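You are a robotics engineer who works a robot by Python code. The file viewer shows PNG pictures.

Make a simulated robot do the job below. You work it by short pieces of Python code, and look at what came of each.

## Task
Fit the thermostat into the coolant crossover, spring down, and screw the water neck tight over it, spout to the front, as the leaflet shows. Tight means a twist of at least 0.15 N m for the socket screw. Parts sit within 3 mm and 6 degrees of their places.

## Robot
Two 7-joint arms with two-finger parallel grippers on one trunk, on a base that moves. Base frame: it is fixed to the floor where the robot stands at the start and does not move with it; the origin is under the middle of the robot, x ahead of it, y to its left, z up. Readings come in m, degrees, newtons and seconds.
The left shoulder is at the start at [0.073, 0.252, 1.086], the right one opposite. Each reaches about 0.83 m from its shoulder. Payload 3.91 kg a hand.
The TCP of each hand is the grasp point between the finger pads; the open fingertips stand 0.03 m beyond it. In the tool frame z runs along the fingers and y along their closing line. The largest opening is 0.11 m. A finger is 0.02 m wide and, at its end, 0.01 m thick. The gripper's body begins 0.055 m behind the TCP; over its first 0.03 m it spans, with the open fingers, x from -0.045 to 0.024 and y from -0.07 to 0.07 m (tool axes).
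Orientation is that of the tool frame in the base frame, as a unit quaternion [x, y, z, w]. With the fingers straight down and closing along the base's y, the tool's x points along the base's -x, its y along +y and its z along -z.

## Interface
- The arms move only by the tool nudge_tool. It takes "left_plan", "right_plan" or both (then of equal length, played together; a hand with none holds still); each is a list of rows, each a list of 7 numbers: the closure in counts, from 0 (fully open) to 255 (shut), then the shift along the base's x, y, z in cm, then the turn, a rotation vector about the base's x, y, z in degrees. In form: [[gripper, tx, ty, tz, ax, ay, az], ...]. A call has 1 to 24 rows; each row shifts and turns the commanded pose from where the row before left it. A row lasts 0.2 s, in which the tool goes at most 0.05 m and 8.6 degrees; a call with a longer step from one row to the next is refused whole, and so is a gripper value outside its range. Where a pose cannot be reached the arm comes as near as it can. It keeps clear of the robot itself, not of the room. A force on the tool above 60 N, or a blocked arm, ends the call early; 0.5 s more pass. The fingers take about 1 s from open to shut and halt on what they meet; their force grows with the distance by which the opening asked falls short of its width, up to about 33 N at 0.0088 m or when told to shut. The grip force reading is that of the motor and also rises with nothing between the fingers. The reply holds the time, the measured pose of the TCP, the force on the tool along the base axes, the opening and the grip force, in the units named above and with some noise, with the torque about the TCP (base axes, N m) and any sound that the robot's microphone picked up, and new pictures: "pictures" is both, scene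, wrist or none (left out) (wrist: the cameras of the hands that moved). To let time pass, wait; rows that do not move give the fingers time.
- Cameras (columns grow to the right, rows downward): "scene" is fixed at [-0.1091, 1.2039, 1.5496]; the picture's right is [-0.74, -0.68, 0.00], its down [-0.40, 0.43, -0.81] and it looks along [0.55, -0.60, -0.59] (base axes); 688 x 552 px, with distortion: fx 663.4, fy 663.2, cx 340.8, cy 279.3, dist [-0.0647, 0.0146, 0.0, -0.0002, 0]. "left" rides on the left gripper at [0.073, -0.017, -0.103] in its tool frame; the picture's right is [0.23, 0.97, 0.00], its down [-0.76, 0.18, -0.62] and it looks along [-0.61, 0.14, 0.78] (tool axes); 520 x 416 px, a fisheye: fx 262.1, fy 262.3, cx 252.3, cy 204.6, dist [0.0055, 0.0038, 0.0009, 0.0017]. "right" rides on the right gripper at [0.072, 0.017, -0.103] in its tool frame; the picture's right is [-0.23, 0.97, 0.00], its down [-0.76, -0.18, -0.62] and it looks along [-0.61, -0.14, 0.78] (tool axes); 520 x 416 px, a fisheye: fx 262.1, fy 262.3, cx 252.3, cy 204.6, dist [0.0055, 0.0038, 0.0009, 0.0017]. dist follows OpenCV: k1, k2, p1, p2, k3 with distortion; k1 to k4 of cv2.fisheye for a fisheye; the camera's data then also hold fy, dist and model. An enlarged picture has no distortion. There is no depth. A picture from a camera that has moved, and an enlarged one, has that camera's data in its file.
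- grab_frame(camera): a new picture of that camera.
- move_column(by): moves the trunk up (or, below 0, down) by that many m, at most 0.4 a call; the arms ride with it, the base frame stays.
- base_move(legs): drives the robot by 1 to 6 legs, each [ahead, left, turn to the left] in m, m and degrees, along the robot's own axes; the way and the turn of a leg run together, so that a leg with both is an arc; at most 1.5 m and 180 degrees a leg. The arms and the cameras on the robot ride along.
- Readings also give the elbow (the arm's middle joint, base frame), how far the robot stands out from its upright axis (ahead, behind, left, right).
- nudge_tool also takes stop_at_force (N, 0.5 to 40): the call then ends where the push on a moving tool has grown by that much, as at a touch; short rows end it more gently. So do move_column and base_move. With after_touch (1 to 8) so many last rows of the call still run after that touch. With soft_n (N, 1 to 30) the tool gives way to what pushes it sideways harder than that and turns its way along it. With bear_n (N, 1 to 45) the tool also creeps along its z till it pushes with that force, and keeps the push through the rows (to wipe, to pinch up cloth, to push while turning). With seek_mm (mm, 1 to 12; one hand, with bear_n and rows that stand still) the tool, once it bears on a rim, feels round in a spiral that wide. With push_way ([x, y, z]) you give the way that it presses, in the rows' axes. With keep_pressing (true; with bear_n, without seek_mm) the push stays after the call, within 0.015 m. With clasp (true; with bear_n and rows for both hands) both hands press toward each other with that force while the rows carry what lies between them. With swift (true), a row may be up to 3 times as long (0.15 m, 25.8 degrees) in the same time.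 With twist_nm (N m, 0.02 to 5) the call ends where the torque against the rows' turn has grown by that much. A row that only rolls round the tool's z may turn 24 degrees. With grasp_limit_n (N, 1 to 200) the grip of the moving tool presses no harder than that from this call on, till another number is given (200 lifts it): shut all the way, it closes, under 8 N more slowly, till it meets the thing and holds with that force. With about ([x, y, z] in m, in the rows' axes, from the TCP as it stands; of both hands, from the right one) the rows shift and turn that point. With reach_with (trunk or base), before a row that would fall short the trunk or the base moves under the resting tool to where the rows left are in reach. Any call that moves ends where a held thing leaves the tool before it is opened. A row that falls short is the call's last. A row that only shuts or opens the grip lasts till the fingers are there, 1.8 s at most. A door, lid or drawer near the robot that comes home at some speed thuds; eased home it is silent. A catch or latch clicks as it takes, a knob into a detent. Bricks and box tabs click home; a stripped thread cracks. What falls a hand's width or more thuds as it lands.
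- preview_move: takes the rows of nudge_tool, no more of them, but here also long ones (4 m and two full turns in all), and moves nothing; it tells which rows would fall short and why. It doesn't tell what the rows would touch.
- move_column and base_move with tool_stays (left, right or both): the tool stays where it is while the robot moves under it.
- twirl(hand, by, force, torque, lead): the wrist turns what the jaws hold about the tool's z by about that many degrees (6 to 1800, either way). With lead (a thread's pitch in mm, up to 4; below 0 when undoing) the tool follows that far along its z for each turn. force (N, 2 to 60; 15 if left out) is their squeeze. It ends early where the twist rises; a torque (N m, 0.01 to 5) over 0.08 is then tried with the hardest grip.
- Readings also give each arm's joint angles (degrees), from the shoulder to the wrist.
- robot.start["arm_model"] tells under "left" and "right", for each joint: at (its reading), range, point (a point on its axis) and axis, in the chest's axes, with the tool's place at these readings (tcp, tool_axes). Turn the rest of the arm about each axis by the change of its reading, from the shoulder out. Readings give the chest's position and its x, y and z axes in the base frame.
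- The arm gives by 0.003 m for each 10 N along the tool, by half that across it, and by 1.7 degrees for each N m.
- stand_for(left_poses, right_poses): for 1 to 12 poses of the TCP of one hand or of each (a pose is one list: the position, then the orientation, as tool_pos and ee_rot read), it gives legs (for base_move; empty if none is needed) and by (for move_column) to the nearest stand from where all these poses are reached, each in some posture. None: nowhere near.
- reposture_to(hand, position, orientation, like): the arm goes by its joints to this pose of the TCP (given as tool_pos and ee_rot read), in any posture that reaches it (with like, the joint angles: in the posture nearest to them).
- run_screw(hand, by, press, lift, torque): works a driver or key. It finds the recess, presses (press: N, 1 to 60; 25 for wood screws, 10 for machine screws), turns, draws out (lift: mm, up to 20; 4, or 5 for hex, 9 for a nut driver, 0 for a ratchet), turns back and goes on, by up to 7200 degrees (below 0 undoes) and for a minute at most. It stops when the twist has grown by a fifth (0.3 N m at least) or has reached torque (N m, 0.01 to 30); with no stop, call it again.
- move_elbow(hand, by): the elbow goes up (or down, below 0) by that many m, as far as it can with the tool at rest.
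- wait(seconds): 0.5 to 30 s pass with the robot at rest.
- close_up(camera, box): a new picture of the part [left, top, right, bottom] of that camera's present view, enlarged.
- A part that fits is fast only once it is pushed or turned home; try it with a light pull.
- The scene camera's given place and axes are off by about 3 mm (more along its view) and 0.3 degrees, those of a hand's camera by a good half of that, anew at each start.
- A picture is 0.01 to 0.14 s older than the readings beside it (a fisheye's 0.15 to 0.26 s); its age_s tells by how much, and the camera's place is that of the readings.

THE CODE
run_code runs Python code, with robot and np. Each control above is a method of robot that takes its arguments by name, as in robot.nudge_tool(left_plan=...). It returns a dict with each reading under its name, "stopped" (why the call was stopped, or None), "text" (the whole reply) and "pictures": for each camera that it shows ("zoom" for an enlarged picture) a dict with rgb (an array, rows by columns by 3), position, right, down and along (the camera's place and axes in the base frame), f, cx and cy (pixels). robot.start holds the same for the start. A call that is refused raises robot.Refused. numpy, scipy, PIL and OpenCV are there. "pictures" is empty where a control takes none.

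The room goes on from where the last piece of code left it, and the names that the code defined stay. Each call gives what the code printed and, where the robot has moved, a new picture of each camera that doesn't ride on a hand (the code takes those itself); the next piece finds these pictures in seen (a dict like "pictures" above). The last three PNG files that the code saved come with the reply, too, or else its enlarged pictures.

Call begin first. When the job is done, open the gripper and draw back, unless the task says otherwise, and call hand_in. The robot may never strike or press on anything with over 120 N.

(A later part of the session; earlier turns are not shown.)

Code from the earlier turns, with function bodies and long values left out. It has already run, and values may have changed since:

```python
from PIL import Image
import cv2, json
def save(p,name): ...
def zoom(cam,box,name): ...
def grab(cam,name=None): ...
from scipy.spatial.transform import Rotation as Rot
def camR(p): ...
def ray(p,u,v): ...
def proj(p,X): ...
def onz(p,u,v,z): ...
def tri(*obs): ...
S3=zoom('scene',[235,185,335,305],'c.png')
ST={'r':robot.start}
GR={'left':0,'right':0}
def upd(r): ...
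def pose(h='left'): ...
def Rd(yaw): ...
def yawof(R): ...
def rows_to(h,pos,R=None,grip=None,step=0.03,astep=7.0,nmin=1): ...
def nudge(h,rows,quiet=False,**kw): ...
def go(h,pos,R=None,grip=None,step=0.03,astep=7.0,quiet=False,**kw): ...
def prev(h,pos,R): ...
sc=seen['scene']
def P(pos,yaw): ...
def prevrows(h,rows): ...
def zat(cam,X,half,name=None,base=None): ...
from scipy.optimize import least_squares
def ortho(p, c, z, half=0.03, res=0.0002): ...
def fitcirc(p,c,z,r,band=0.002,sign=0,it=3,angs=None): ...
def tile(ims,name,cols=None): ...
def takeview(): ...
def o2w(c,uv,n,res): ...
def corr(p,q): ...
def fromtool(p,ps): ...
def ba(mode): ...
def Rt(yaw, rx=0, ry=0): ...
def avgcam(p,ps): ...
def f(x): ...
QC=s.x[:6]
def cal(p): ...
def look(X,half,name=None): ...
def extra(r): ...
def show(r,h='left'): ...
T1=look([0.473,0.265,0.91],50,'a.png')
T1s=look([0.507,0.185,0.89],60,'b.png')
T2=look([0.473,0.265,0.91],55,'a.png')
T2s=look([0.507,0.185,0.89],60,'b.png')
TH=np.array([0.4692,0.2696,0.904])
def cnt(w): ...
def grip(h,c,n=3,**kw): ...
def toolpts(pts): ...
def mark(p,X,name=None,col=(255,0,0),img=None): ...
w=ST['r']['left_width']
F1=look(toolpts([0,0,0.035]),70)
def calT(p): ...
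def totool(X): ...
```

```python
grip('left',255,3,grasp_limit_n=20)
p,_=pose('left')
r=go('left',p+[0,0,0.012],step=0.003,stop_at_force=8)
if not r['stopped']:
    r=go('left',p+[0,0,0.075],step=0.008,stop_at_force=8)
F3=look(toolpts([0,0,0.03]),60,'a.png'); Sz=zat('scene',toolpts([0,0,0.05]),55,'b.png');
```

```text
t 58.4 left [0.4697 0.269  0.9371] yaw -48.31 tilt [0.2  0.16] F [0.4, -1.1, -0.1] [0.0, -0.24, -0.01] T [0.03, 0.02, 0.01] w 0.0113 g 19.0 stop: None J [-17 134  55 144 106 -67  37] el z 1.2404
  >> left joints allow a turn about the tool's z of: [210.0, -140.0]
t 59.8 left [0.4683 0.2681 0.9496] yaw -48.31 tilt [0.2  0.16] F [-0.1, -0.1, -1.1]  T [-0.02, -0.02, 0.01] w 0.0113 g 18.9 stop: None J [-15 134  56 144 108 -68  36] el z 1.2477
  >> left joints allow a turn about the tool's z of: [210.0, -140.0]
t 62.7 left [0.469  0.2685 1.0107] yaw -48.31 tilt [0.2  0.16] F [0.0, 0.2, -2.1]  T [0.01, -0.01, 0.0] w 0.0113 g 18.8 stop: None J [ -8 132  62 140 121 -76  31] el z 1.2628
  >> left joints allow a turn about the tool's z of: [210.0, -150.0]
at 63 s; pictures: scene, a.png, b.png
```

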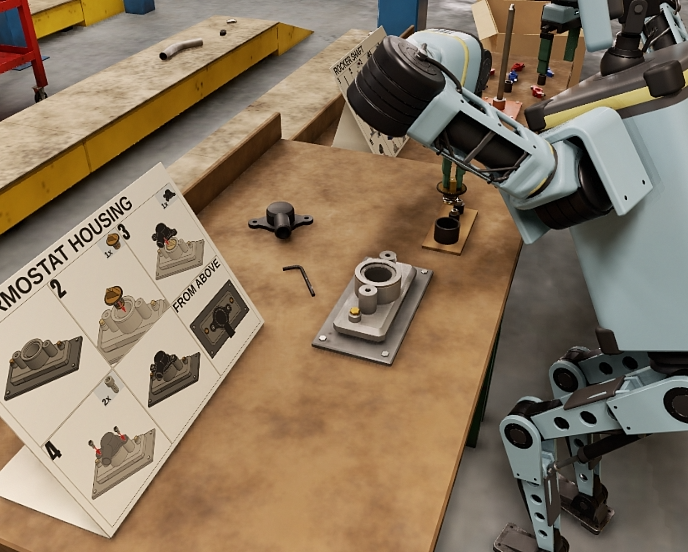

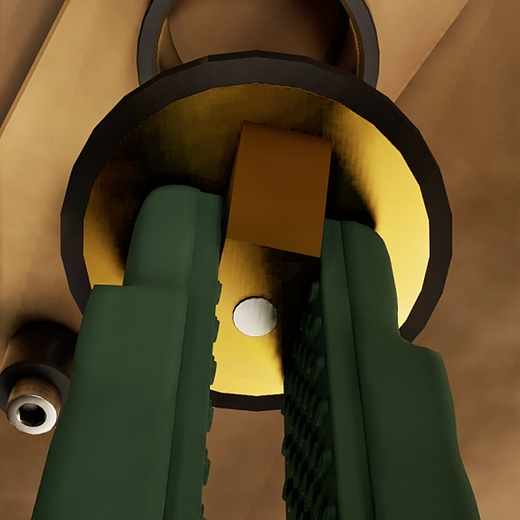

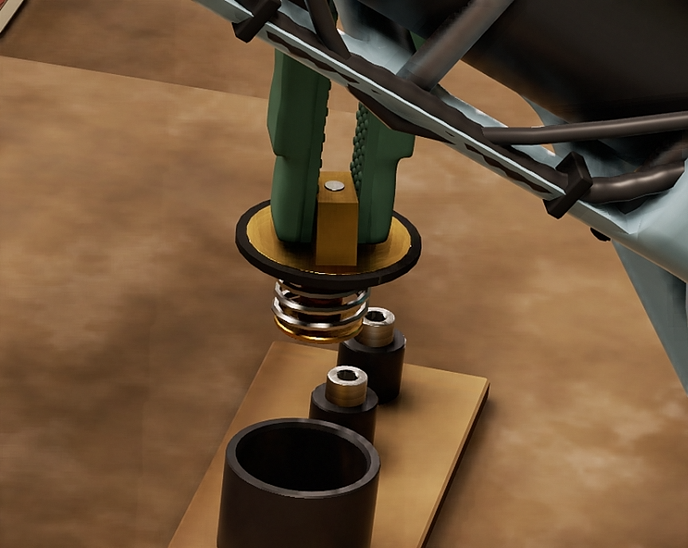

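```python
go('left',[0.475,0.30,1.05])
def flat(p,quad,W,H,name):
    M=cv2.getPerspectiveTransform(np.float32(quad),np.float32([[0,0],[W,0],[W,H],[0,H]])); im=cv2.warpPerspective(np.asarray(p['rgb']).astype(np.uint8),M,(W,H),flags=cv2.INTER_CUBIC); Image.fromarray(im).save(name)
zoom('scene',[80,265,170,365],'a.png'); zoom('scene',[135,205,215,295],'b.png')
```

```text
t 63.6 left [0.4769 0.3003 1.0517] yaw -48.31 tilt [ 0.21 -0.09] F [0.4, -0.8, -0.5]  T [-0.01, -0.03, -0.02] w 0.0055 g 0.3 stop: None J [ -4 126  63 136 126 -84  23] el z 1.2522
  >> left joints allow a turn about the tool's z of: [200.0, -170.0]
at 64 s; pictures: scene, a.png, b.png
```

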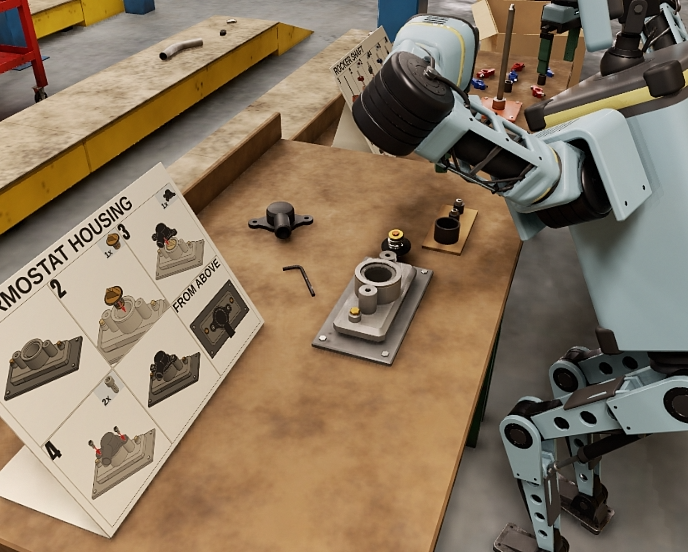

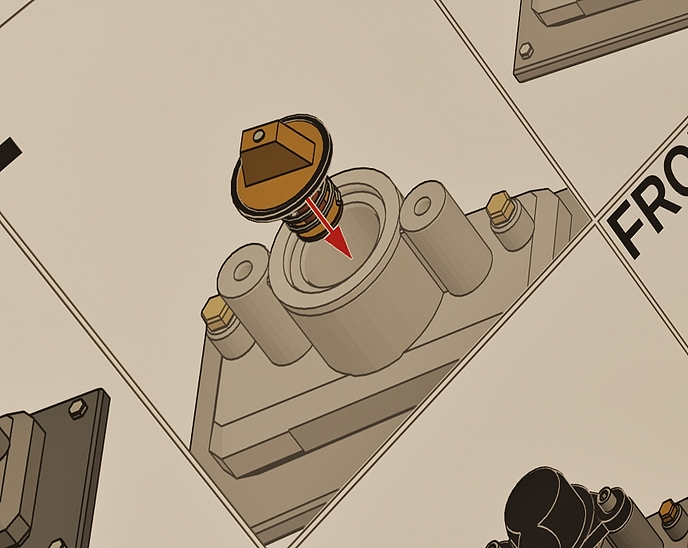

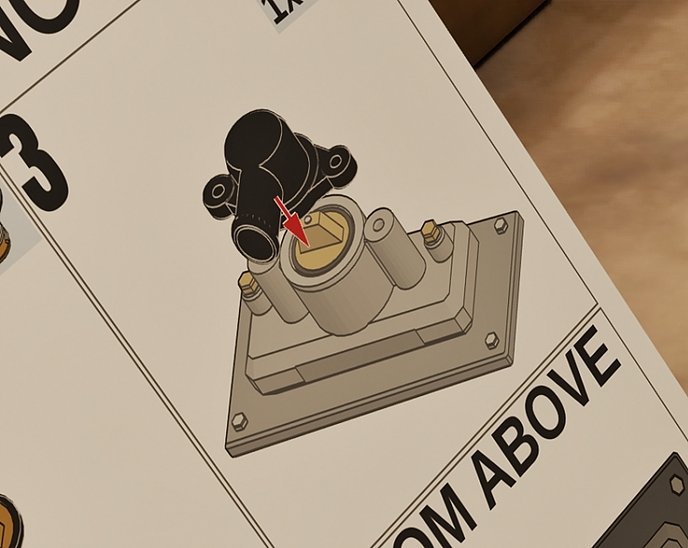

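```python
print(ST['r']['text']); print(GR)
r=upd(robot.wait(seconds=2)); show(r)
D1=zoom('scene',[360,205,435,275],'a.png'); grab('left','b.png'); zoom('scene',[400,180,500,270],'c.png');
```

```text
time_s: 63.6
left_tool_pos: [0.4769, 0.3003, 1.0517]
left_ee_rot: [0.409, 0.912, 0.0, 0.002]
left_contact_force: [0.4, -0.8, -0.5]
left_torque: [-0.01, -0.03, -0.02]
left_width: 0.0055
left_grasp_force: 0.3
left_joint angles: [-3.5, 125.5, 62.9, 135.7, 125.5, -84.0, 23.2]
left_elbow: [0.3575, 0.5834, 1.2522]
right_tool_pos: [0.5038, -0.1499, 1.1262]
right_ee_rot: [-0.001, 1.0, 0.0, 0.002]
right_contact_force: [0.6, -0.7, -0.3]
right_torque: [-0.01, 0.0, 0.01]
right_width: 0.1098
right_grasp_force: 0.1
right_joint angles: [147.7, 52.5, -74.8, 121.9, -54.9, 110.2, -101.8]
right_elbow: [0.4213, -0.4213, 1.1936]
left joints allow a turn about the tool's z of: [200.0, -170.0]
trunk travel left (down, up): [-0.35, 0.165]
robot x, y, heading: [0.1491, 0.0724, -0.0]
stands out: [0.398, 0.306, 0.58, 0.568]
chest position: [0.2064, 0.0752, 1.0973]
chest axes: [[0.859, 0.0008, -0.512], [-0.0009, 1.0, 0.0001], [0.512, 0.0004, 0.859]]
{'left': 255, 'right': 0}
t 66.6 left [0.4768 0.3005 1.0517] yaw -48.31 tilt [ 0.21 -0.09] F [-0.5, 0.4, 1.1] [0.0, 0.01, 0.09] T [0.02, 0.04, 0.0] w 0.0002 g 0.0 stop: None J [ -4 125  63 136 126 -84  23] el z 1.2571
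at 67 s; pictures: scene, a.png, b.png, c.png
```

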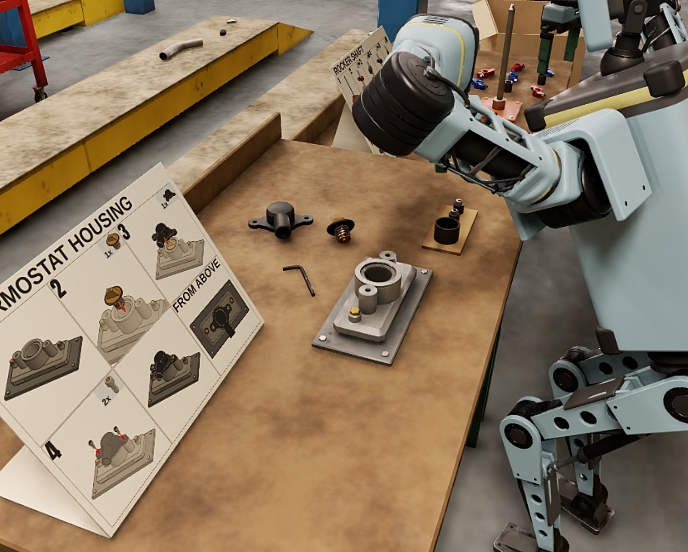

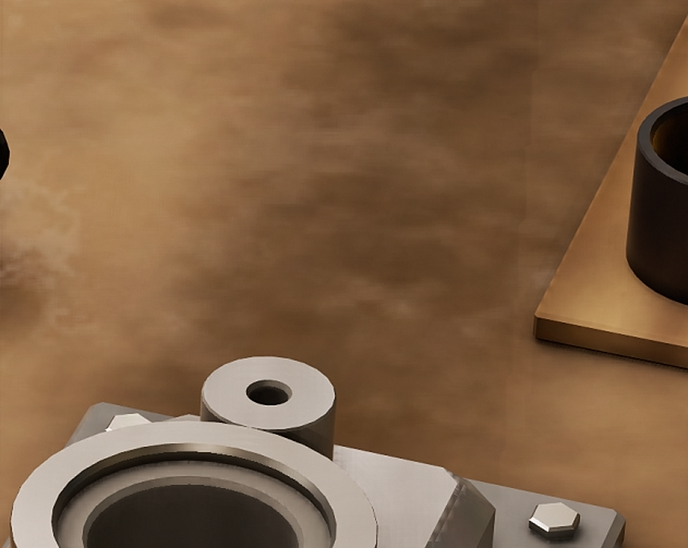

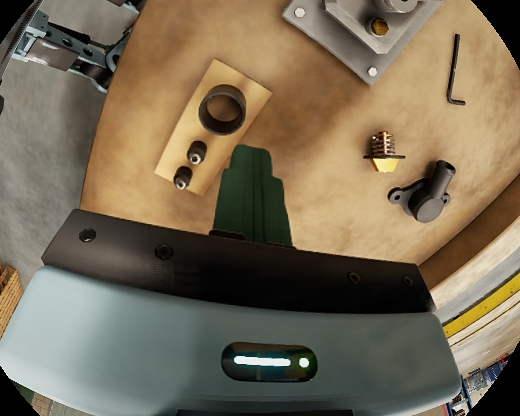

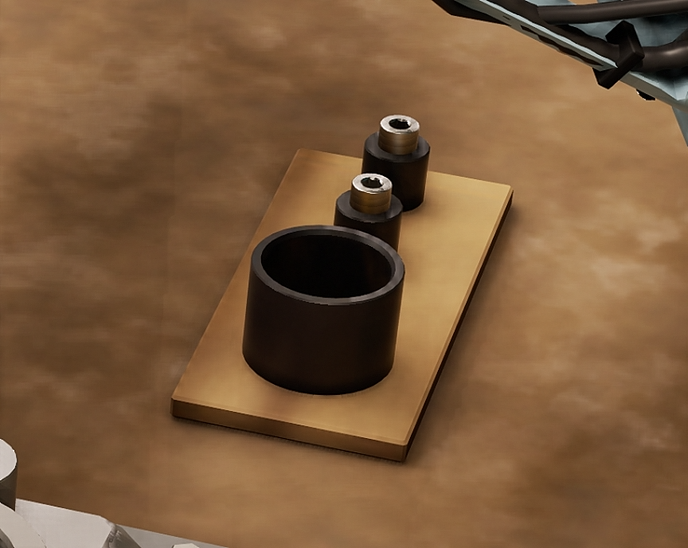

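```python
D1=zoom('scene',[300,190,385,260],'a.png')
r=upd(robot.wait(seconds=3)); extra(r)
D2=zoom('scene',[300,190,385,260],'b.png')
print(onz(sc,341,229,0.88))
print(np.abs(D1['rgb'].astype(int)-D2['rgb']).mean())
```

```text
[0.6257 0.405  0.88  ]
0.7969457293611724
at 70 s; pictures: scene, a.png, b.png
```

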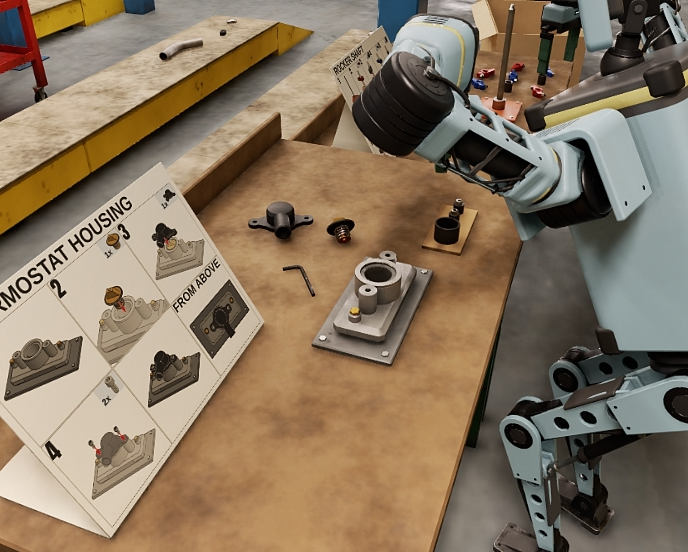

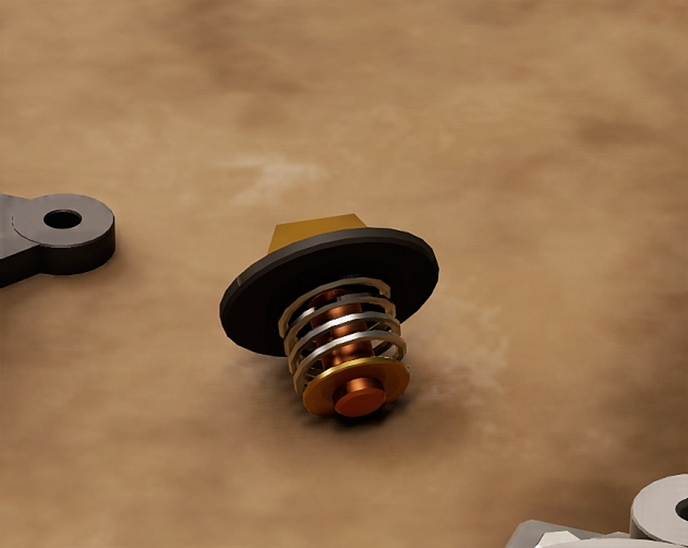

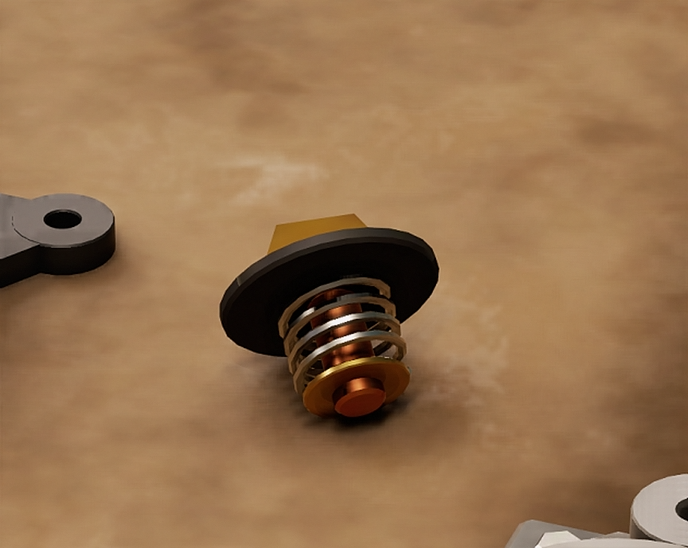

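```python
grip('left',0,1,grasp_limit_n=200)
go('left',[0.64,0.37,1.02],Rd(-48),step=0.02)
U1=look([0.62,0.40,0.88],50,'a.png'); N1=look([0.75,0.445,0.88],70)
go('left',[0.68,0.45,1.02],Rd(30),step=0.02)
U2=look([0.62,0.40,0.88],50,'b.png'); N2=look([0.75,0.445,0.88],70)
tile([N1['rgb'],N2['rgb']],'c.png')
```

```text
t 70.8 left [0.4768 0.3005 1.0517] yaw -48.31 tilt [ 0.21 -0.09] F [0.0, 0.1, -0.4] [-0.01, 0.09, -0.25] T [-0.04, -0.02, -0.01] w 0.1102 g 0.0 stop: None J [ -4 125  63 136 126 -84  23] el z 1.2571
  >> left joints allow a turn about the tool's z of: [200.0, -170.0]
t 73.2 left [0.6406 0.3719 1.018 ] yaw -47.80 tilt [-0.15 -0.06] F [0.1, -0.9, 0.2]  T [-0.01, 0.03, 0.01] w 0.1102 g 0.1 stop: None J [-18 129  57 105 114 -85  -2] el z 1.2252
  >> left joints allow a turn about the tool's z of: [170.0, -190.0]
t 75.9 left [0.6798 0.4488 1.0206] yaw 29.91 tilt [ 0.03 -0.11] F [-0.1, -0.8, 0.7]  T [0.04, 0.0, -0.02] w 0.1102 g 0.1 stop: None J [-14 129  46  92 117 -83  59] el z 1.2324
  >> left joints allow a turn about the tool's z of: [230.0, -120.0]
at 76 s; pictures: scene, a.png, b.png, c.png
```

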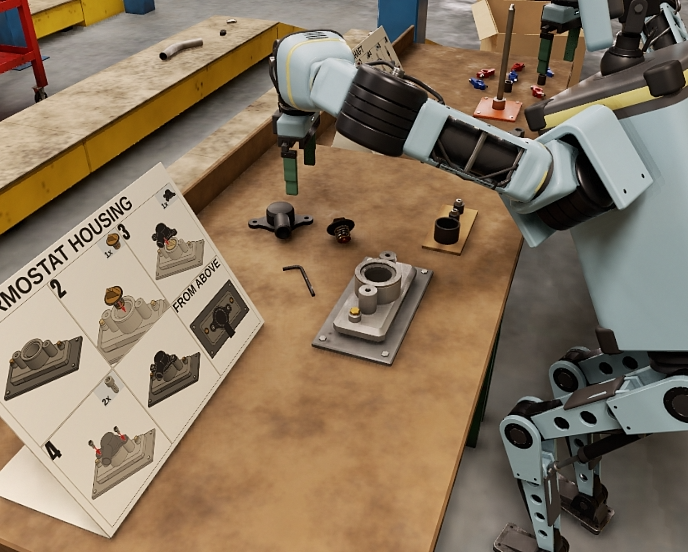

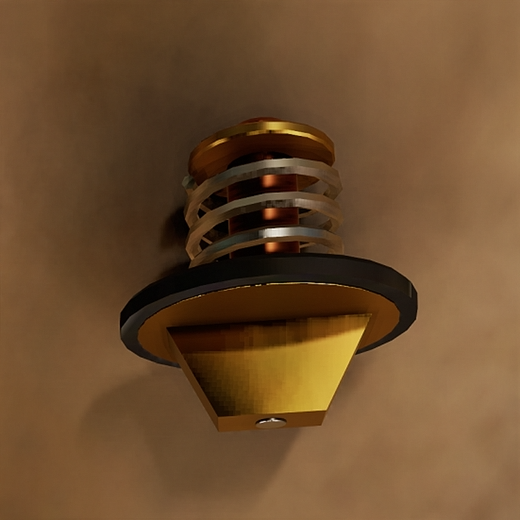

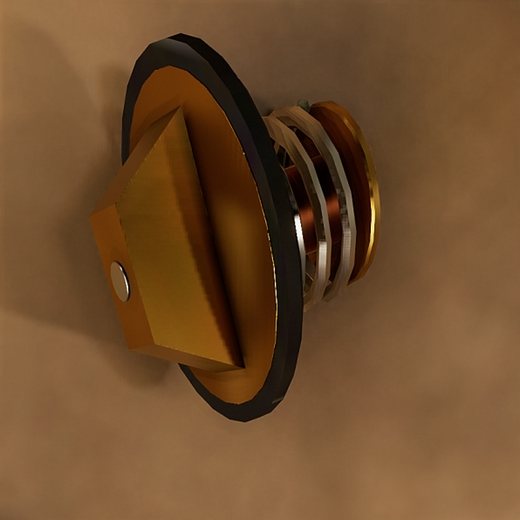

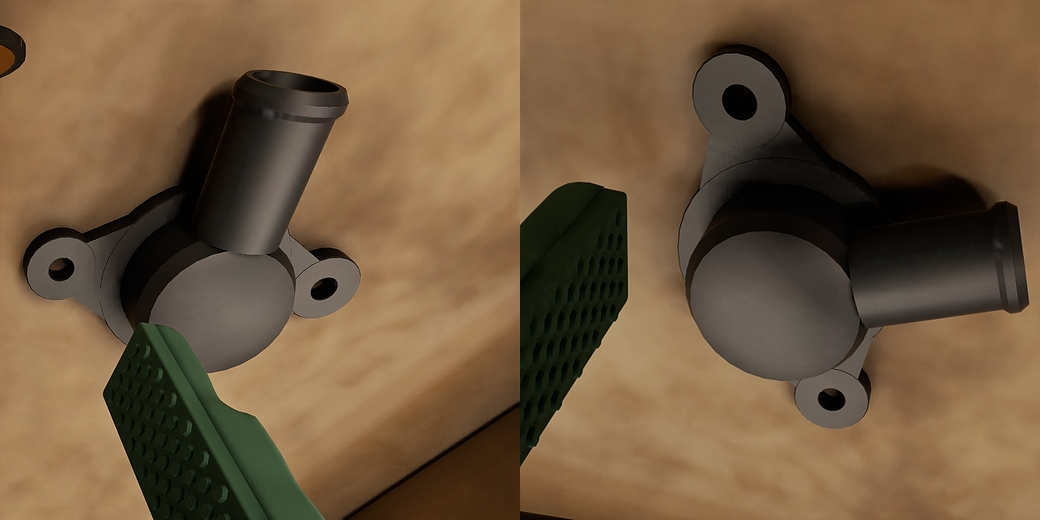

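```python
MODEL=np.array([[0,0,16.3],[-19,6,0],[19,6,0],[-10.1,6,15.7],[10.1,6,15.7],[-10.1,-6,15.7],[10.1,-6,15.7]])*1e-3
u1=[(271,421),(166,327),(372,313),(218,417),(327,411),(218,431),(321,425)]
u2=[(121,281),(183,106),(244,368),(116,203),(155,344),(90,215),(128,348)]
Ps=np.array([tri((U1,*a),(U2,*b))[0] for a,b in zip(u1,u2)]); print(Ps,[tri((U1,*a),(U2,*b))[1][0] for a,b in zip(u1,u2)])
Rth,rs=Rot.align_vectors(Ps-Ps.mean(0),MODEL-MODEL.mean(0)); tth=Ps.mean(0)-Rth.apply(MODEL.mean(0))
print(rs,tth,Rth.as_matrix())
ax=Rth.apply([0,0,1]); print('axis az',np.degrees(np.arctan2(ax[1],ax[0])),'el',np.degrees(np.arcsin(ax[2])))
def circ(r,z,n=24): a=np.linspace(0,2*np.pi,n,endpoint=False); return np.stack([r*np.cos(a),r*np.sin(a),np.full(n,z)],1)
pts=tth+Rth.apply(np.r_[MODEL,circ(0.0278,0),circ(0.0278,-0.004),circ(0.015,-0.028)])
tile([mark(U1,pts),mark(U2,pts)],'a.png'); print(pts[:,2].min())
print('neck holes',tri((N1,61,269),(N2,739-520,102)),tri((N1,324,289),(N2,832-520,399)))
```

```text
[[0.644  0.3911 0.88  ]
 [0.6183 0.3834 0.878 ]
 [0.6383 0.4172 0.8795]
 [0.6356 0.3838 0.8869]
 [0.6461 0.4019 0.8889]
 [0.6408 0.3806 0.8751]
 [0.6514 0.3987 0.8764]] [np.float64(0.14), np.float64(0.2), np.float64(0.33), np.float64(0.12), np.float64(0.14), np.float64(0.12), np.float64(0.19)]
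0.003260137762779953 [0.6315 0.3987 0.8738] [[ 0.5079 -0.4322  0.7451]
 [ 0.8602  0.2091 -0.4651]
 [ 0.0452  0.8772  0.478 ]]
axis az -31.969996793327752 el 28.55456061718567
0.8472528613445127
neck holes (array([0.7251, 0.4018, 0.8597]), [np.float64(0.59), np.float64(0.59)]) (array([0.7796, 0.4811, 0.877 ]), [np.float64(0.69), np.float64(0.69)])
at 76 s; pictures: a.png
```

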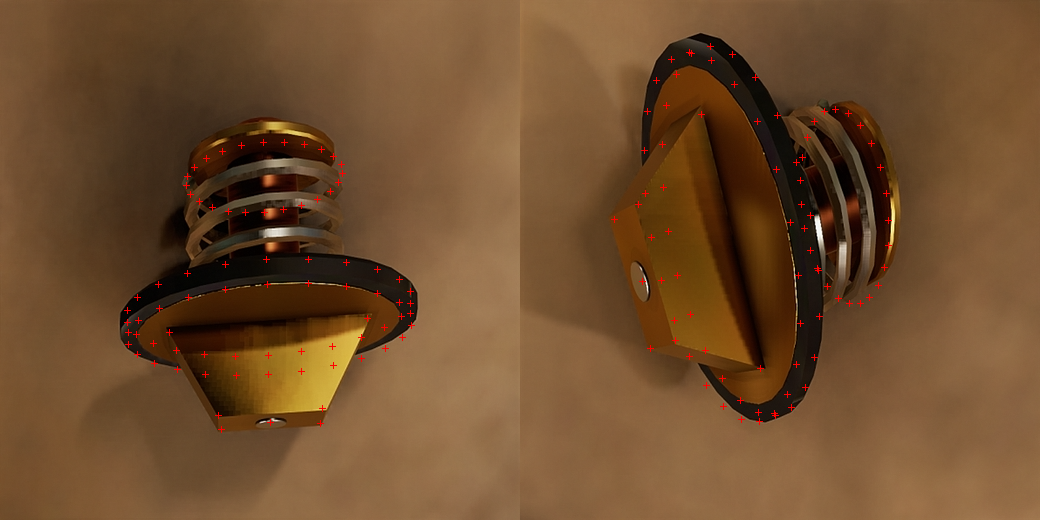

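```python
def prevseq(h,seq):
    p,R=pose(h); rows=[]
    for pos,Rn in seq:
        pos=np.array(pos,float); rows.append([GR[h]]+list(map(float,(pos-p)*100))+list(map(float,(Rn*R.inv()).as_rotvec(degrees=True)))); p,R=pos,Rn
    return robot.preview_move(**{h+'_plan':rows})['text']
FC=np.array([0.629,0.400,0.886])
for phi in (20,30,40,50):
    R=Rt(-32,0,phi); z=R.apply([0,0,1]); R2=Rt(-32,0,phi-61.5); z2=R2.apply([0,0,1])
    print(phi,prevseq('left',[(FC-z*0.10,R),(FC-z*0.02,R),(FC-z*0.02+[0,0,0.1],R)]))
    for yaw in (-32,-60,-90):
        R2=Rt(yaw,0,phi-61.5); z2=R2.apply([0,0,1])
        print('   ',yaw,prevseq('left',[(FC-z*0.02+[0,0,0.1],R),(TH-z2*0.02+[0,0,0.07],R2),(TH-z2*0.02,R2)]))
```

```text
20 every row is in reach
    -32 left hand would fall short: row 2, 3 (row 2: joint 4 at its end (1 is at the shoulder); short by 0.075 m and 21.0 degrees; the last pose is in reach with the trunk moved by 0.15 m; with reach_with the robot looks for a place from which the rows are in reach)
    -60 left hand would fall short: row 2, 3 (row 2: joint 4 at its end (1 is at the shoulder); short by 0.054 m and 16.0 degrees; the last pose is in reach with the trunk moved by 0.15 m; with reach_with the robot looks for a place from which the rows are in reach)
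    -90 every row is in reach
30 every row is in reach
    -32 left hand would fall short: row 2, 3 (row 2: joint 4 at its end (1 is at the shoulder); short by 0.057 m and 16.0 degrees; the last pose is in reach with the trunk moved by 0.15 m; with reach_with the robot looks for a place from which the rows are in reach)
    -60 left hand would fall short: row 2, 3 (row 2: joint 4 at its end (1 is at the shoulder); short by 0.04 m and 12.0 degrees; the last pose is in reach with the trunk moved by 0.15 m; with reach_with the robot looks for a place from which the rows are in reach)
    -90 left hand would fall short: row 3 (row 3: joint 4 at its end (1 is at the shoulder); short by 0.047 m and 0.0 degrees; the last pose is in reach with the trunk moved by 0.05 m; with reach_with the robot looks for a place from which the rows are in reach)
40 left hand would fall short: row 1, 2 (row 1: joint 2, 6 at its end (1 is at the shoulder); short by 0.019 m and 13.0 degrees; another posture of the arm reaches the last pose; with reach_with the robot looks for a place from which the rows are in reach)
    -32 left hand would fall short: row 2, 3 (row 2: joint 4 at its end (1 is at the shoulder); short by 0.036 m and 11.0 degrees; the last pose is in reach with the trunk moved by 0.15 m; with reach_with the robot looks for a place from which the rows are in reach)
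    -60 left hand would fall short: row 2, 3 (row 2: joint 4 at its end (1 is at the shoulder); short by 0.025 m and 8.0 degrees; the last pose is in reach with the trunk moved by 0.15 m; with reach_with the robot looks for a place from which the rows are in reach)
    -90 left hand would fall short: row 3 (row 3: joint 4 at its end (1 is at the shoulder); short by 0.056 m and 0.0 degrees; the last pose is in reach with the trunk moved by 0.05 m; with reach_with the robot looks for a place from which the rows are in reach)
50 left hand would fall short: row 1, 2, 3 (row 1: joint 2, 6 at its end (1 is at the shoulder); short by 0.041 m and 27.0 degrees; another posture of the arm reaches the last pose; with reach_with the robot looks for a place from which the rows are in reach)
    -32 left hand would fall short: row 1, 2, 3 (row 1: joint 2, 6 at its end (1 is at the shoulder); short by 0.015 m and 17.0 degrees; the last pose is in reach with the trunk moved by 0.15 m; with reach_with the robot looks for a place from which the rows are in reach)
    -60 left hand would fall short: row 1, 2, 3 (row 1: joint 2, 6 at its end (1 is at the shoulder); short by 0.015 m and 17.0 degrees; the last pose is in reach with the trunk moved by 0.1 m; with reach_with the robot looks for a place from which the rows are in reach)
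    -90 left hand would fall short: row 1, 2, 3 (row 1: joint 2, 6 at its end (1 is at the shoulder); short by 0.015 m and 17.0 degrees; the last pose is in reach with the trunk moved by 0.05 m; with reach_with the robot looks for a place from which the rows are in reach)
at 76 s; pictures: scene
```

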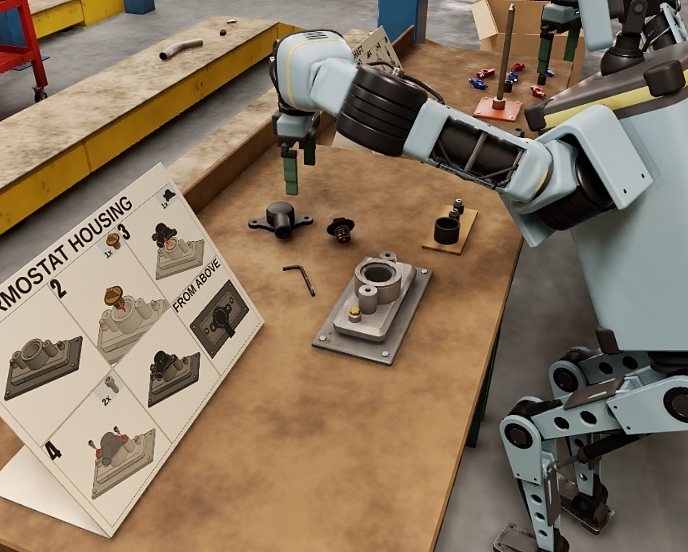

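```python
phi=30; R=Rt(-32,0,phi); z=R.apply([0,0,1])
for yaw in (-100,-115,-130,-150):
    R2=Rt(yaw,0,phi-61.5); z2=R2.apply([0,0,1])
    print('   ',yaw,prevseq('left',[(FC-z*0.02+[0,0,0.1],R),(TH-z2*0.02+[0,0,0.07],R2),(TH-z2*0.02,R2),(TH-z2*0.09,R2)]))
go('left',FC-z*0.11,R,step=0.02,astep=6)
U3=look(FC,45,'a.png'); N3=look([0.75,0.445,0.88],70,'b.png')
```

```text
-100 every row is in reach
    -115 every row is in reach
    -130 every row is in reach
    -150 every row is in reach
t 78.9 left [0.6751 0.3708 0.981 ] yaw -32.20 tilt [-24.2   15.17] F [0.1, 0.3, -0.6]  T [0.03, 0.0, 0.04] w 0.1102 g 0.1 stop: None J [ -35  147   62   78  116 -110    6] el z 1.1852
  >> left joints allow a turn about the tool's z of: [180.0, -160.0]
at 79 s; pictures: scene, a.png, b.png
```

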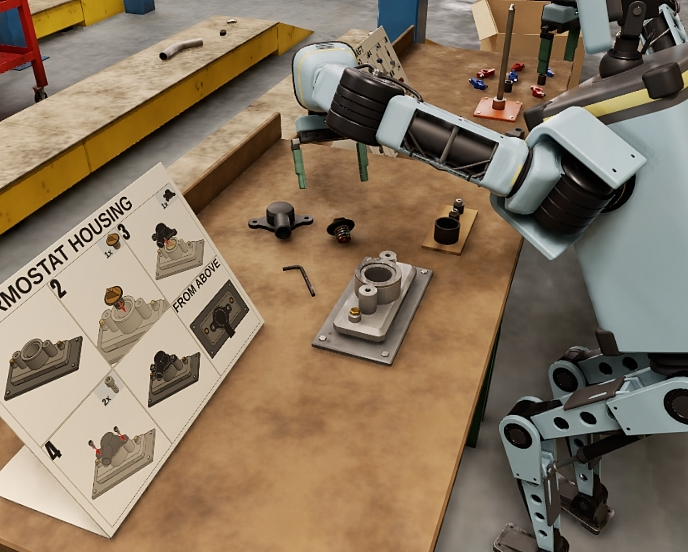

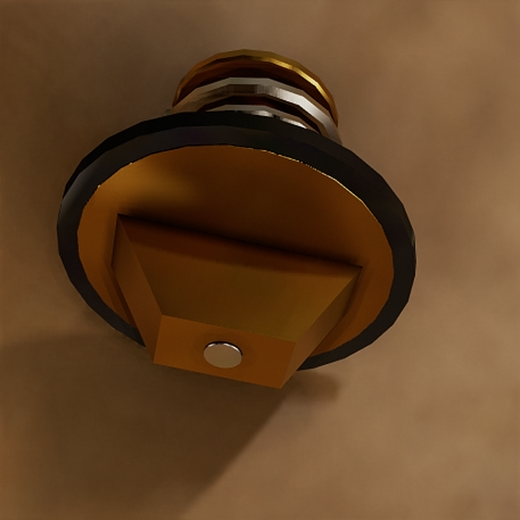

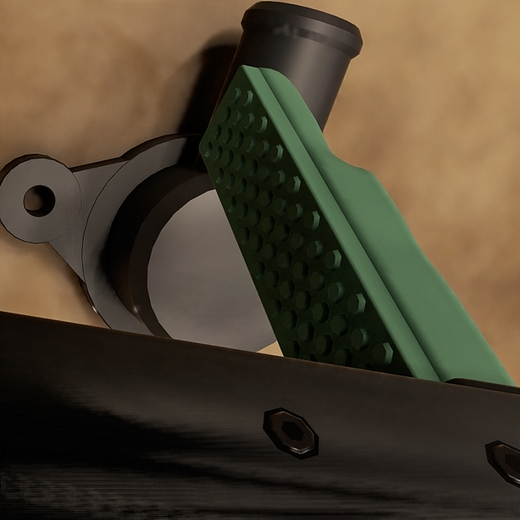

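```python
u3=[(222.5,355),(118,213),(362,266),(160,315),(296,341),(153,363),(282,388)]
def ff(x):
    P3=x[:3]+Rot.from_rotvec(x[3:6]).apply(MODEL)
    return np.r_[(proj(U1,P3)-u1).ravel(),(proj(U2,P3)-u2).ravel(),(proj(U3,P3)-u3).ravel()]
s=least_squares(ff,np.r_[tth,Rth.as_rotvec()],x_scale=[1e-3]*3+[1e-2]*3); tth=s.x[:3]; Rth=Rot.from_rotvec(s.x[3:]); print(tth,s.fun.std())
ax=Rth.apply([0,0,1]); print('axis az',np.degrees(np.arctan2(ax[1],ax[0])),'el',np.degrees(np.arcsin(ax[2])), Rth.as_matrix())
pts=tth+Rth.apply(np.r_[MODEL,circ(0.0278,0),circ(0.0278,-0.004),circ(0.0145,-0.029)]); print(pts[7:55,2].min(),pts[55:,2].min())
tile([mark(U1,pts),mark(U2,pts),mark(U3,pts)],'a.png')
print('neck hole',tri((N1,61,269),(N2,739-520,102),(N3,39,201)))
for z in (0.868,0.870,0.872): 
    a=onz(N1,61,269,z); b=onz(N1,324,289,z); a2=onz(N2,219,102,z); b2=onz(N2,312,399,z); print(z,a,b,np.linalg.norm(a-b),a2,b2,np.linalg.norm(a2-b2))
for z in (0.90,0.905,0.91,0.915): print(z,onz(N2,258,305,z),onz(N1,222,308,z),onz(S3,322,103,z)-onz(S3,324.5,159,0.870))
```

```text
[0.6288 0.3988 0.8851] 6.5590388119414005
axis az -30.765032999357665 el 28.153884313569403 [[ 0.5118 -0.4051  0.7576]
 [ 0.8591  0.2419 -0.451 ]
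 [-0.0006  0.8817  0.4718]]
0.8586991405272169 0.8586294968731166
neck hole (array([0.7205, 0.4013, 0.8675]), [np.float64(0.39), np.float64(1.95), np.float64(2.17)])
0.868 [0.7202 0.4017 0.868 ] [0.7864 0.4828 0.868 ] 0.1046755436729715 [0.7222 0.4022 0.868 ] [0.7857 0.4848 0.868 ] 0.10418614850594547
0.87 [0.7191 0.4018 0.87  ] [0.7848 0.4823 0.87  ] 0.1038500594194984 [0.7214 0.4022 0.87  ] [0.7844 0.4841 0.87  ] 0.10337007698072384
0.872 [0.718  0.4019 0.872 ] [0.7832 0.4817 0.872 ] 0.10302457516602527 [0.7206 0.4022 0.872 ] [0.7832 0.4834 0.872 ] 0.1025540054555022
0.9 [0.7499 0.4422 0.9   ] [0.7478 0.4433 0.9   ] [-0.0029  0.002   0.03  ]
0.905 [0.747  0.4412 0.905 ] [0.744  0.4426 0.905 ] [-0.0095  0.0078  0.035 ]
0.91 [0.7442 0.4403 0.91  ] [0.7402 0.442  0.91  ] [-0.0161  0.0136  0.04  ]
0.915 [0.7414 0.4393 0.915 ] [0.7364 0.4414 0.915 ] [-0.0226  0.0194  0.045 ]
at 79 s; pictures: a.png
```

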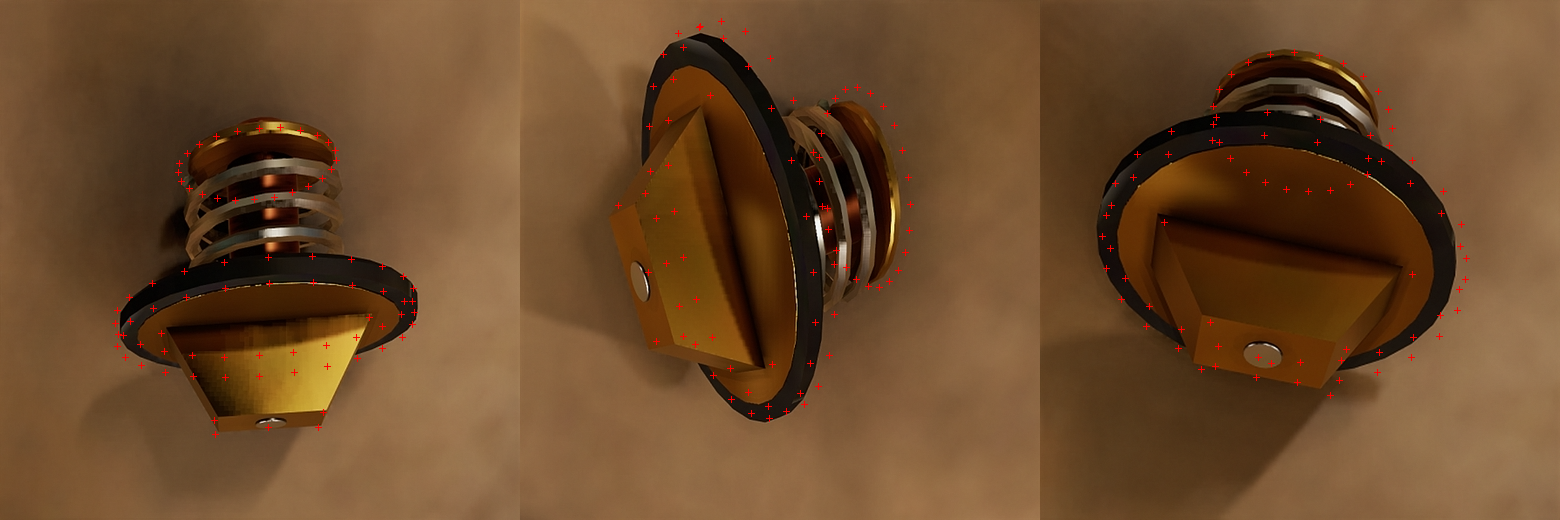

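```python
RG=Rt(-31,0,30); zg=RG.apply([0,0,1]); FC=tth-0.002*ax+[0,0,0.001]
go('left',FC-zg*0.055,RG,grip=cnt(0.08),step=0.01,stop_at_force=5)
U4=look(FC,85)
w=ST['r']['left_width']
im=mark(U4,tth+Rth.apply(np.r_[MODEL,circ(0.0278,0),circ(0.0278,-0.004)]))
mark(U4,toolpts([[sx*0.01,sy*w/2,z] for sx in(-1,1) for sy in(-1,1) for z in (0.03,0.0)]),'a.png',(0,255,255),im)
U4z=look(FC,50,'b.png')
```

```text
t 81.5 left [0.6521 0.386  0.9324] yaw -31.36 tilt [-24.35  14.89] F [-0.3, -0.6, 0.3]  T [-0.03, 0.03, -0.02] w 0.0801 g 0.0 stop: None J [ -38  142   59   86  114 -104   10] el z 1.1703
  >> left joints allow a turn about the tool's z of: [180.0, -160.0]
at 82 s; pictures: scene, a.png, b.png
```

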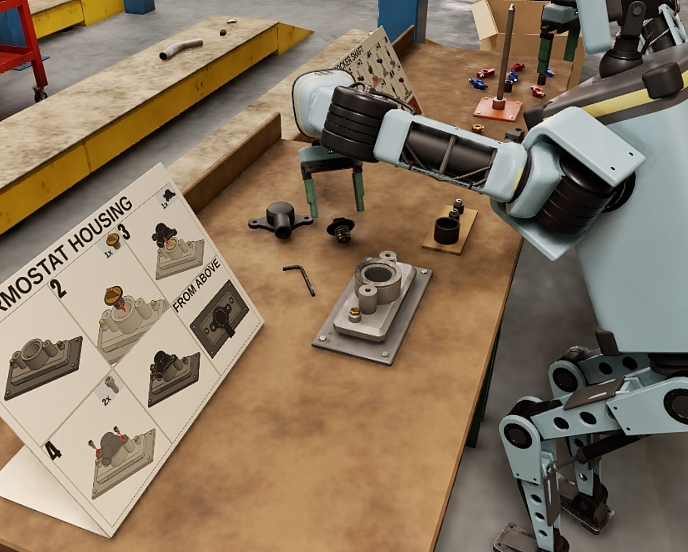

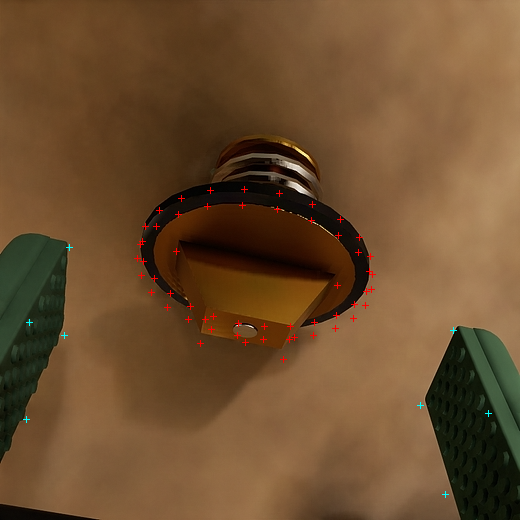

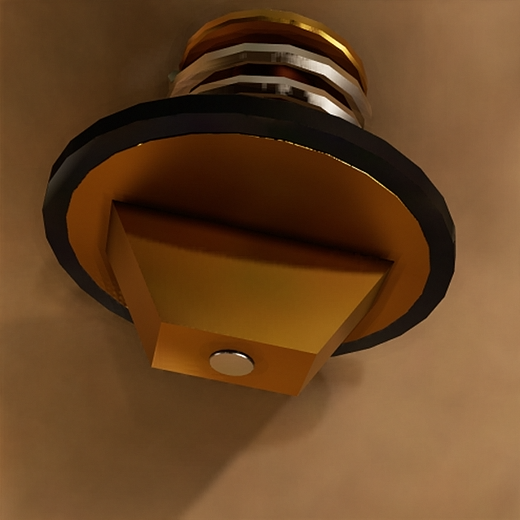

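```python
u4=[(232,363),(111,200),(393,261),(161,321),(318,354),(151,367),(295,395)]
def pnp(p,uv,model,t0,R0_,zprior=None):
    def ff(x):
        r=(proj(p,x[:3]+Rot.from_rotvec(x[3:6]).apply(model))-uv).ravel()
        return r if zprior is None else np.r_[r,(x[2]-zprior)*1000]
    s=least_squares(ff,np.r_[t0,R0_.as_rotvec()],x_scale=[1e-3]*3+[1e-2]*3); return s.x[:3],Rot.from_rotvec(s.x[3:]),s.fun.std()
for p,u in ((U1,u1),(U2,u2),(U3,u3),(U4z,u4)):
    t_,R_,e=pnp(p,np.array(u),MODEL,tth,Rth); a=R_.apply([0,0,1]); print(t_,np.degrees(np.arctan2(a[1],a[0])),np.degrees(np.arcsin(a[2])),e)
t4,R4,e=pnp(U4z,np.array(u4),MODEL,tth,Rth,0.886); a=R4.apply([0,0,1]); print(t4,np.degrees(np.arctan2(a[1],a[0])),np.degrees(np.arcsin(a[2])),e, totool(t4-0.002*a))
FC=t4-0.002*a
go('left',FC-zg*0.021,RG,step=0.005,stop_at_force=4)
U5=look(FC,85,'a.png'); zat('scene',FC+[0,0,0.02],55,'b.png');
```

```text
[0.6287 0.3997 0.8849] -31.04210301827528 27.830774648502857 1.1427875634254283
[0.6307 0.3984 0.8828] -30.178061009650666 28.479586103388087 0.8749465640461039
[0.6272 0.3984 0.8832] -31.618992339305773 27.710610175856957 1.0292821442637332
[0.6264 0.3998 0.8814] -30.306442904290822 28.29570454398328 0.9652252853652593
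[0.6263 0.3997 0.8825] -30.161848990116727 28.246143385116728 1.3672787174952488 [ 0.0015 -0.0018  0.0594]
t 83.5 left [0.6323 0.3954 0.8998] yaw -30.88 tilt [-24.7   14.85] F [-0.8, -0.3, 0.0]  T [0.0, -0.01, -0.01] w 0.0801 g 0.1 stop: None J [ -40  139   59   91  111 -101   12] el z 1.1545
  >> left joints allow a turn about the tool's z of: [180.0, -160.0]
at 84 s; pictures: scene, a.png, b.png
```

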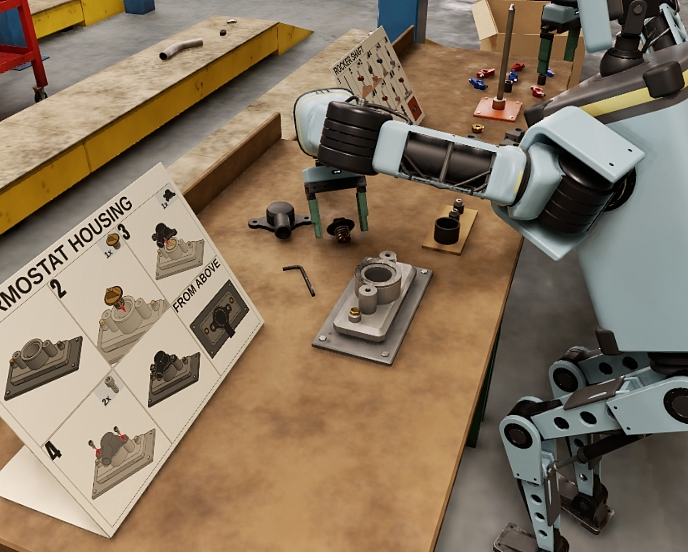

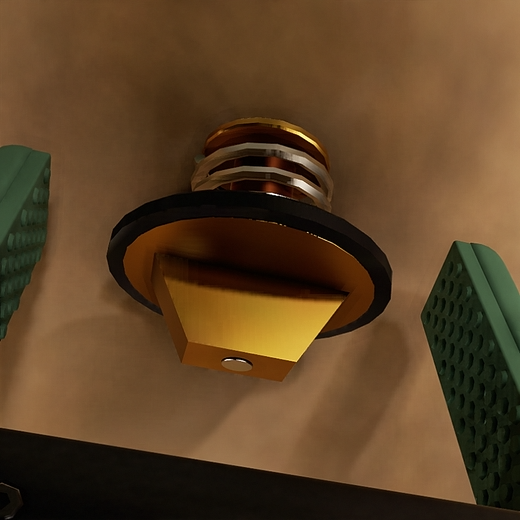

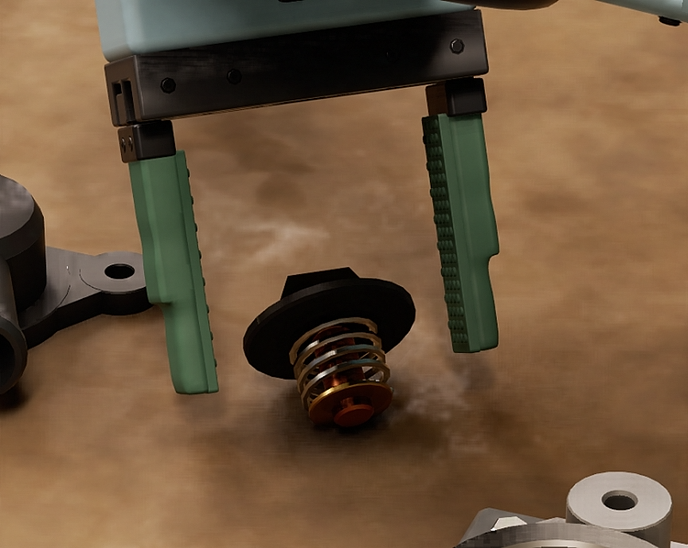

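```python
nudge('left',[[c,0,0,0,0,0,0] for c in (cnt(0.07),cnt(0.064),cnt(0.058),cnt(0.052),cnt(0.045),255,255)])
U6=look(FC,60)
p,_=pose('left')
r=go('left',p+[0,0,0.015],step=0.003)
r=upd(robot.wait(seconds=1)); show(r)
U7=look(toolpts([0,0,0.021]),60); tile([U6['rgb'],U7['rgb']],'a.png'); zat('scene',FC+[0,0,0.02],55,'b.png');
```

```text
t 85.3 left [0.6318 0.395  0.8998] yaw -30.39 tilt [-24.89  14.66] F [-0.4, 0.1, 0.2] [-0.08, -0.03, 0.05] T [-0.02, 0.0, 0.0] w 0.0543 g 32.8 stop: None J [ -40  139   59   91  111 -101   13] el z 1.1545
  >> left joints allow a turn about the tool's z of: [180.0, -160.0]
t 86.8 left [0.6328 0.3946 0.9167] yaw -30.51 tilt [-24.78  14.66] F [-0.5, 0.2, -0.7]  T [-0.02, -0.03, 0.01] w 0.0543 g 32.3 stop: None J [ -39  139   59   91  112 -102   13] el z 1.1633
  >> left joints allow a turn about the tool's z of: [180.0, -160.0]
t 87.8 left [0.6328 0.3947 0.9164] yaw -30.40 tilt [-24.8   14.64] F [1.0, -0.5, -1.5] [0.01, 0.02, -0.74] T [-0.01, 0.02, -0.01] w 0.0543 g 33.0 stop: None J [ -39  139   59   91  112 -102   13] el z 1.1633
at 88 s; pictures: scene, a.png, b.png
```

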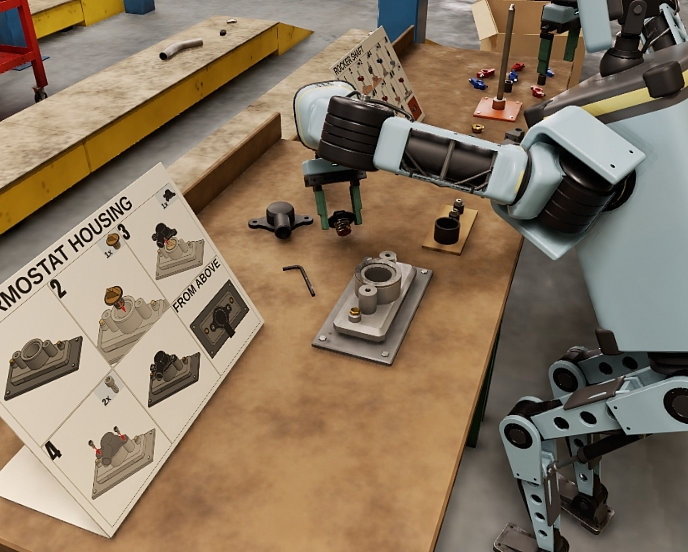

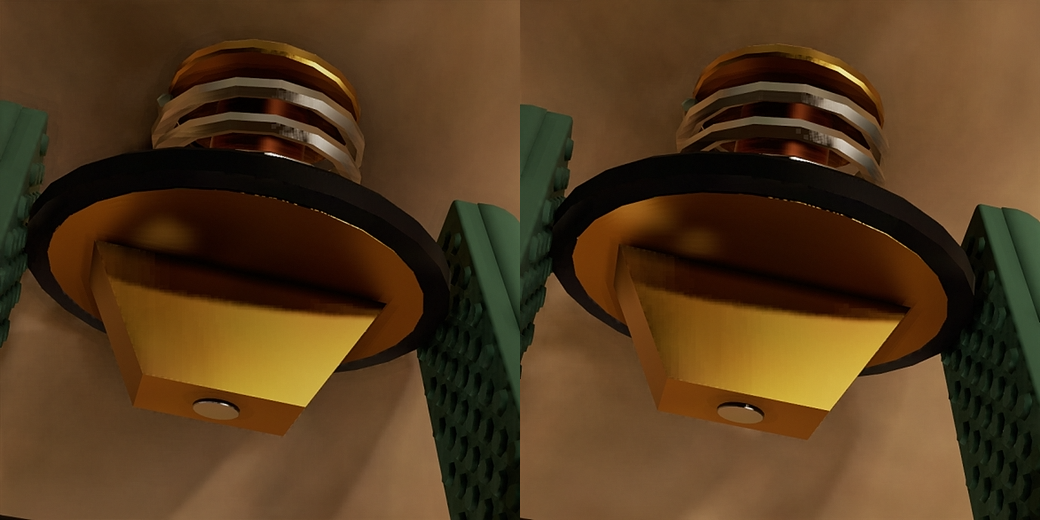

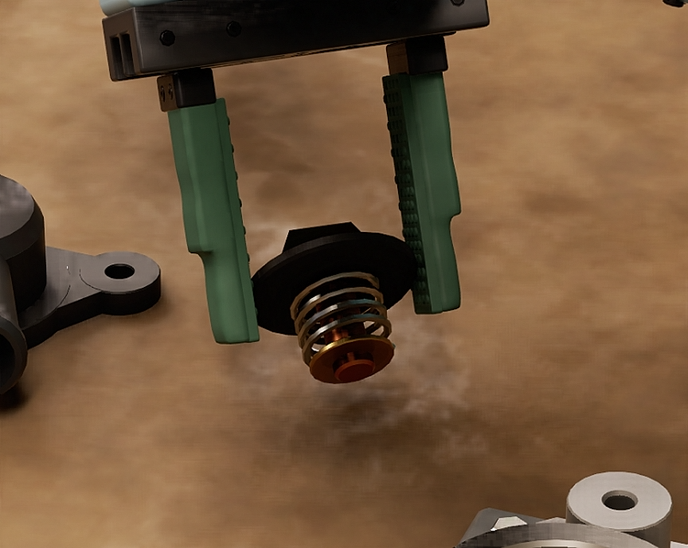

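```python
u7=np.array([(220,413),(100,243),(390,306),(148,378),(309,411),(139,410),(289,440)])
t7,R7,e=pnp(U7,u7,MODEL,toolpts([0,0,0.021]),R4); print(t7,e)
tt,RT=pose('left'); th_t=RT.inv().apply(t7-tt); th_R=RT.inv()*R7; print(th_t,th_R.apply([0,0,1]))
def upright(yaw):
    Rb=Rt(yaw,0,-31.5); a=Rb.apply(th_R.apply([0,0,1])); Rc=Rot.align_vectors([[0,0,1]],[a])[0]; return Rc*Rb
def goobj(X,R,off,**kw): return go('left',np.array(X)-R.apply(off),R,**kw)
goobj([0.625,0.39,0.935],RG,th_t,step=0.004)
Ru=upright(-70)
print(prev('left',np.array([0.61,0.35,0.94])-Ru.apply(th_t),Ru))
goobj([0.61,0.35,0.94],Ru,th_t,step=0.005,astep=3.2)
U8=look(toolpts(th_t),60,'a.png'); zat('scene',toolpts(th_t),70,'b.png');
```

```text
[0.6276 0.3975 0.9008] 1.6610991314620396
[-0.0027 -0.0003  0.0165] [-0.5234 -0.0175 -0.8519]
t 90.0 left [0.6285 0.3866 0.9505] yaw -30.88 tilt [-24.7   14.85] F [0.1, 0.0, -1.2]  T [-0.02, 0.0, -0.04] w 0.0543 g 32.6 stop: None J [ -35  139   60   92  115 -106   13] el z 1.1804
  >> left joints allow a turn about the tool's z of: [180.0, -160.0]
every row is in reach
t 94.9 left [0.61   0.3621 0.9521] yaw -69.91 tilt [  9.67 -28.36] F [0.0, 0.1, 0.0]  T [-0.02, 0.0, -0.02] w 0.0543 g 32.5 stop: None J [-39 105  72 119 112 -62 -31] el z 1.117
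  >> left joints allow a turn about the tool's z of: [140.0, -200.0]
at 95 s; pictures: scene, a.png, b.png
```

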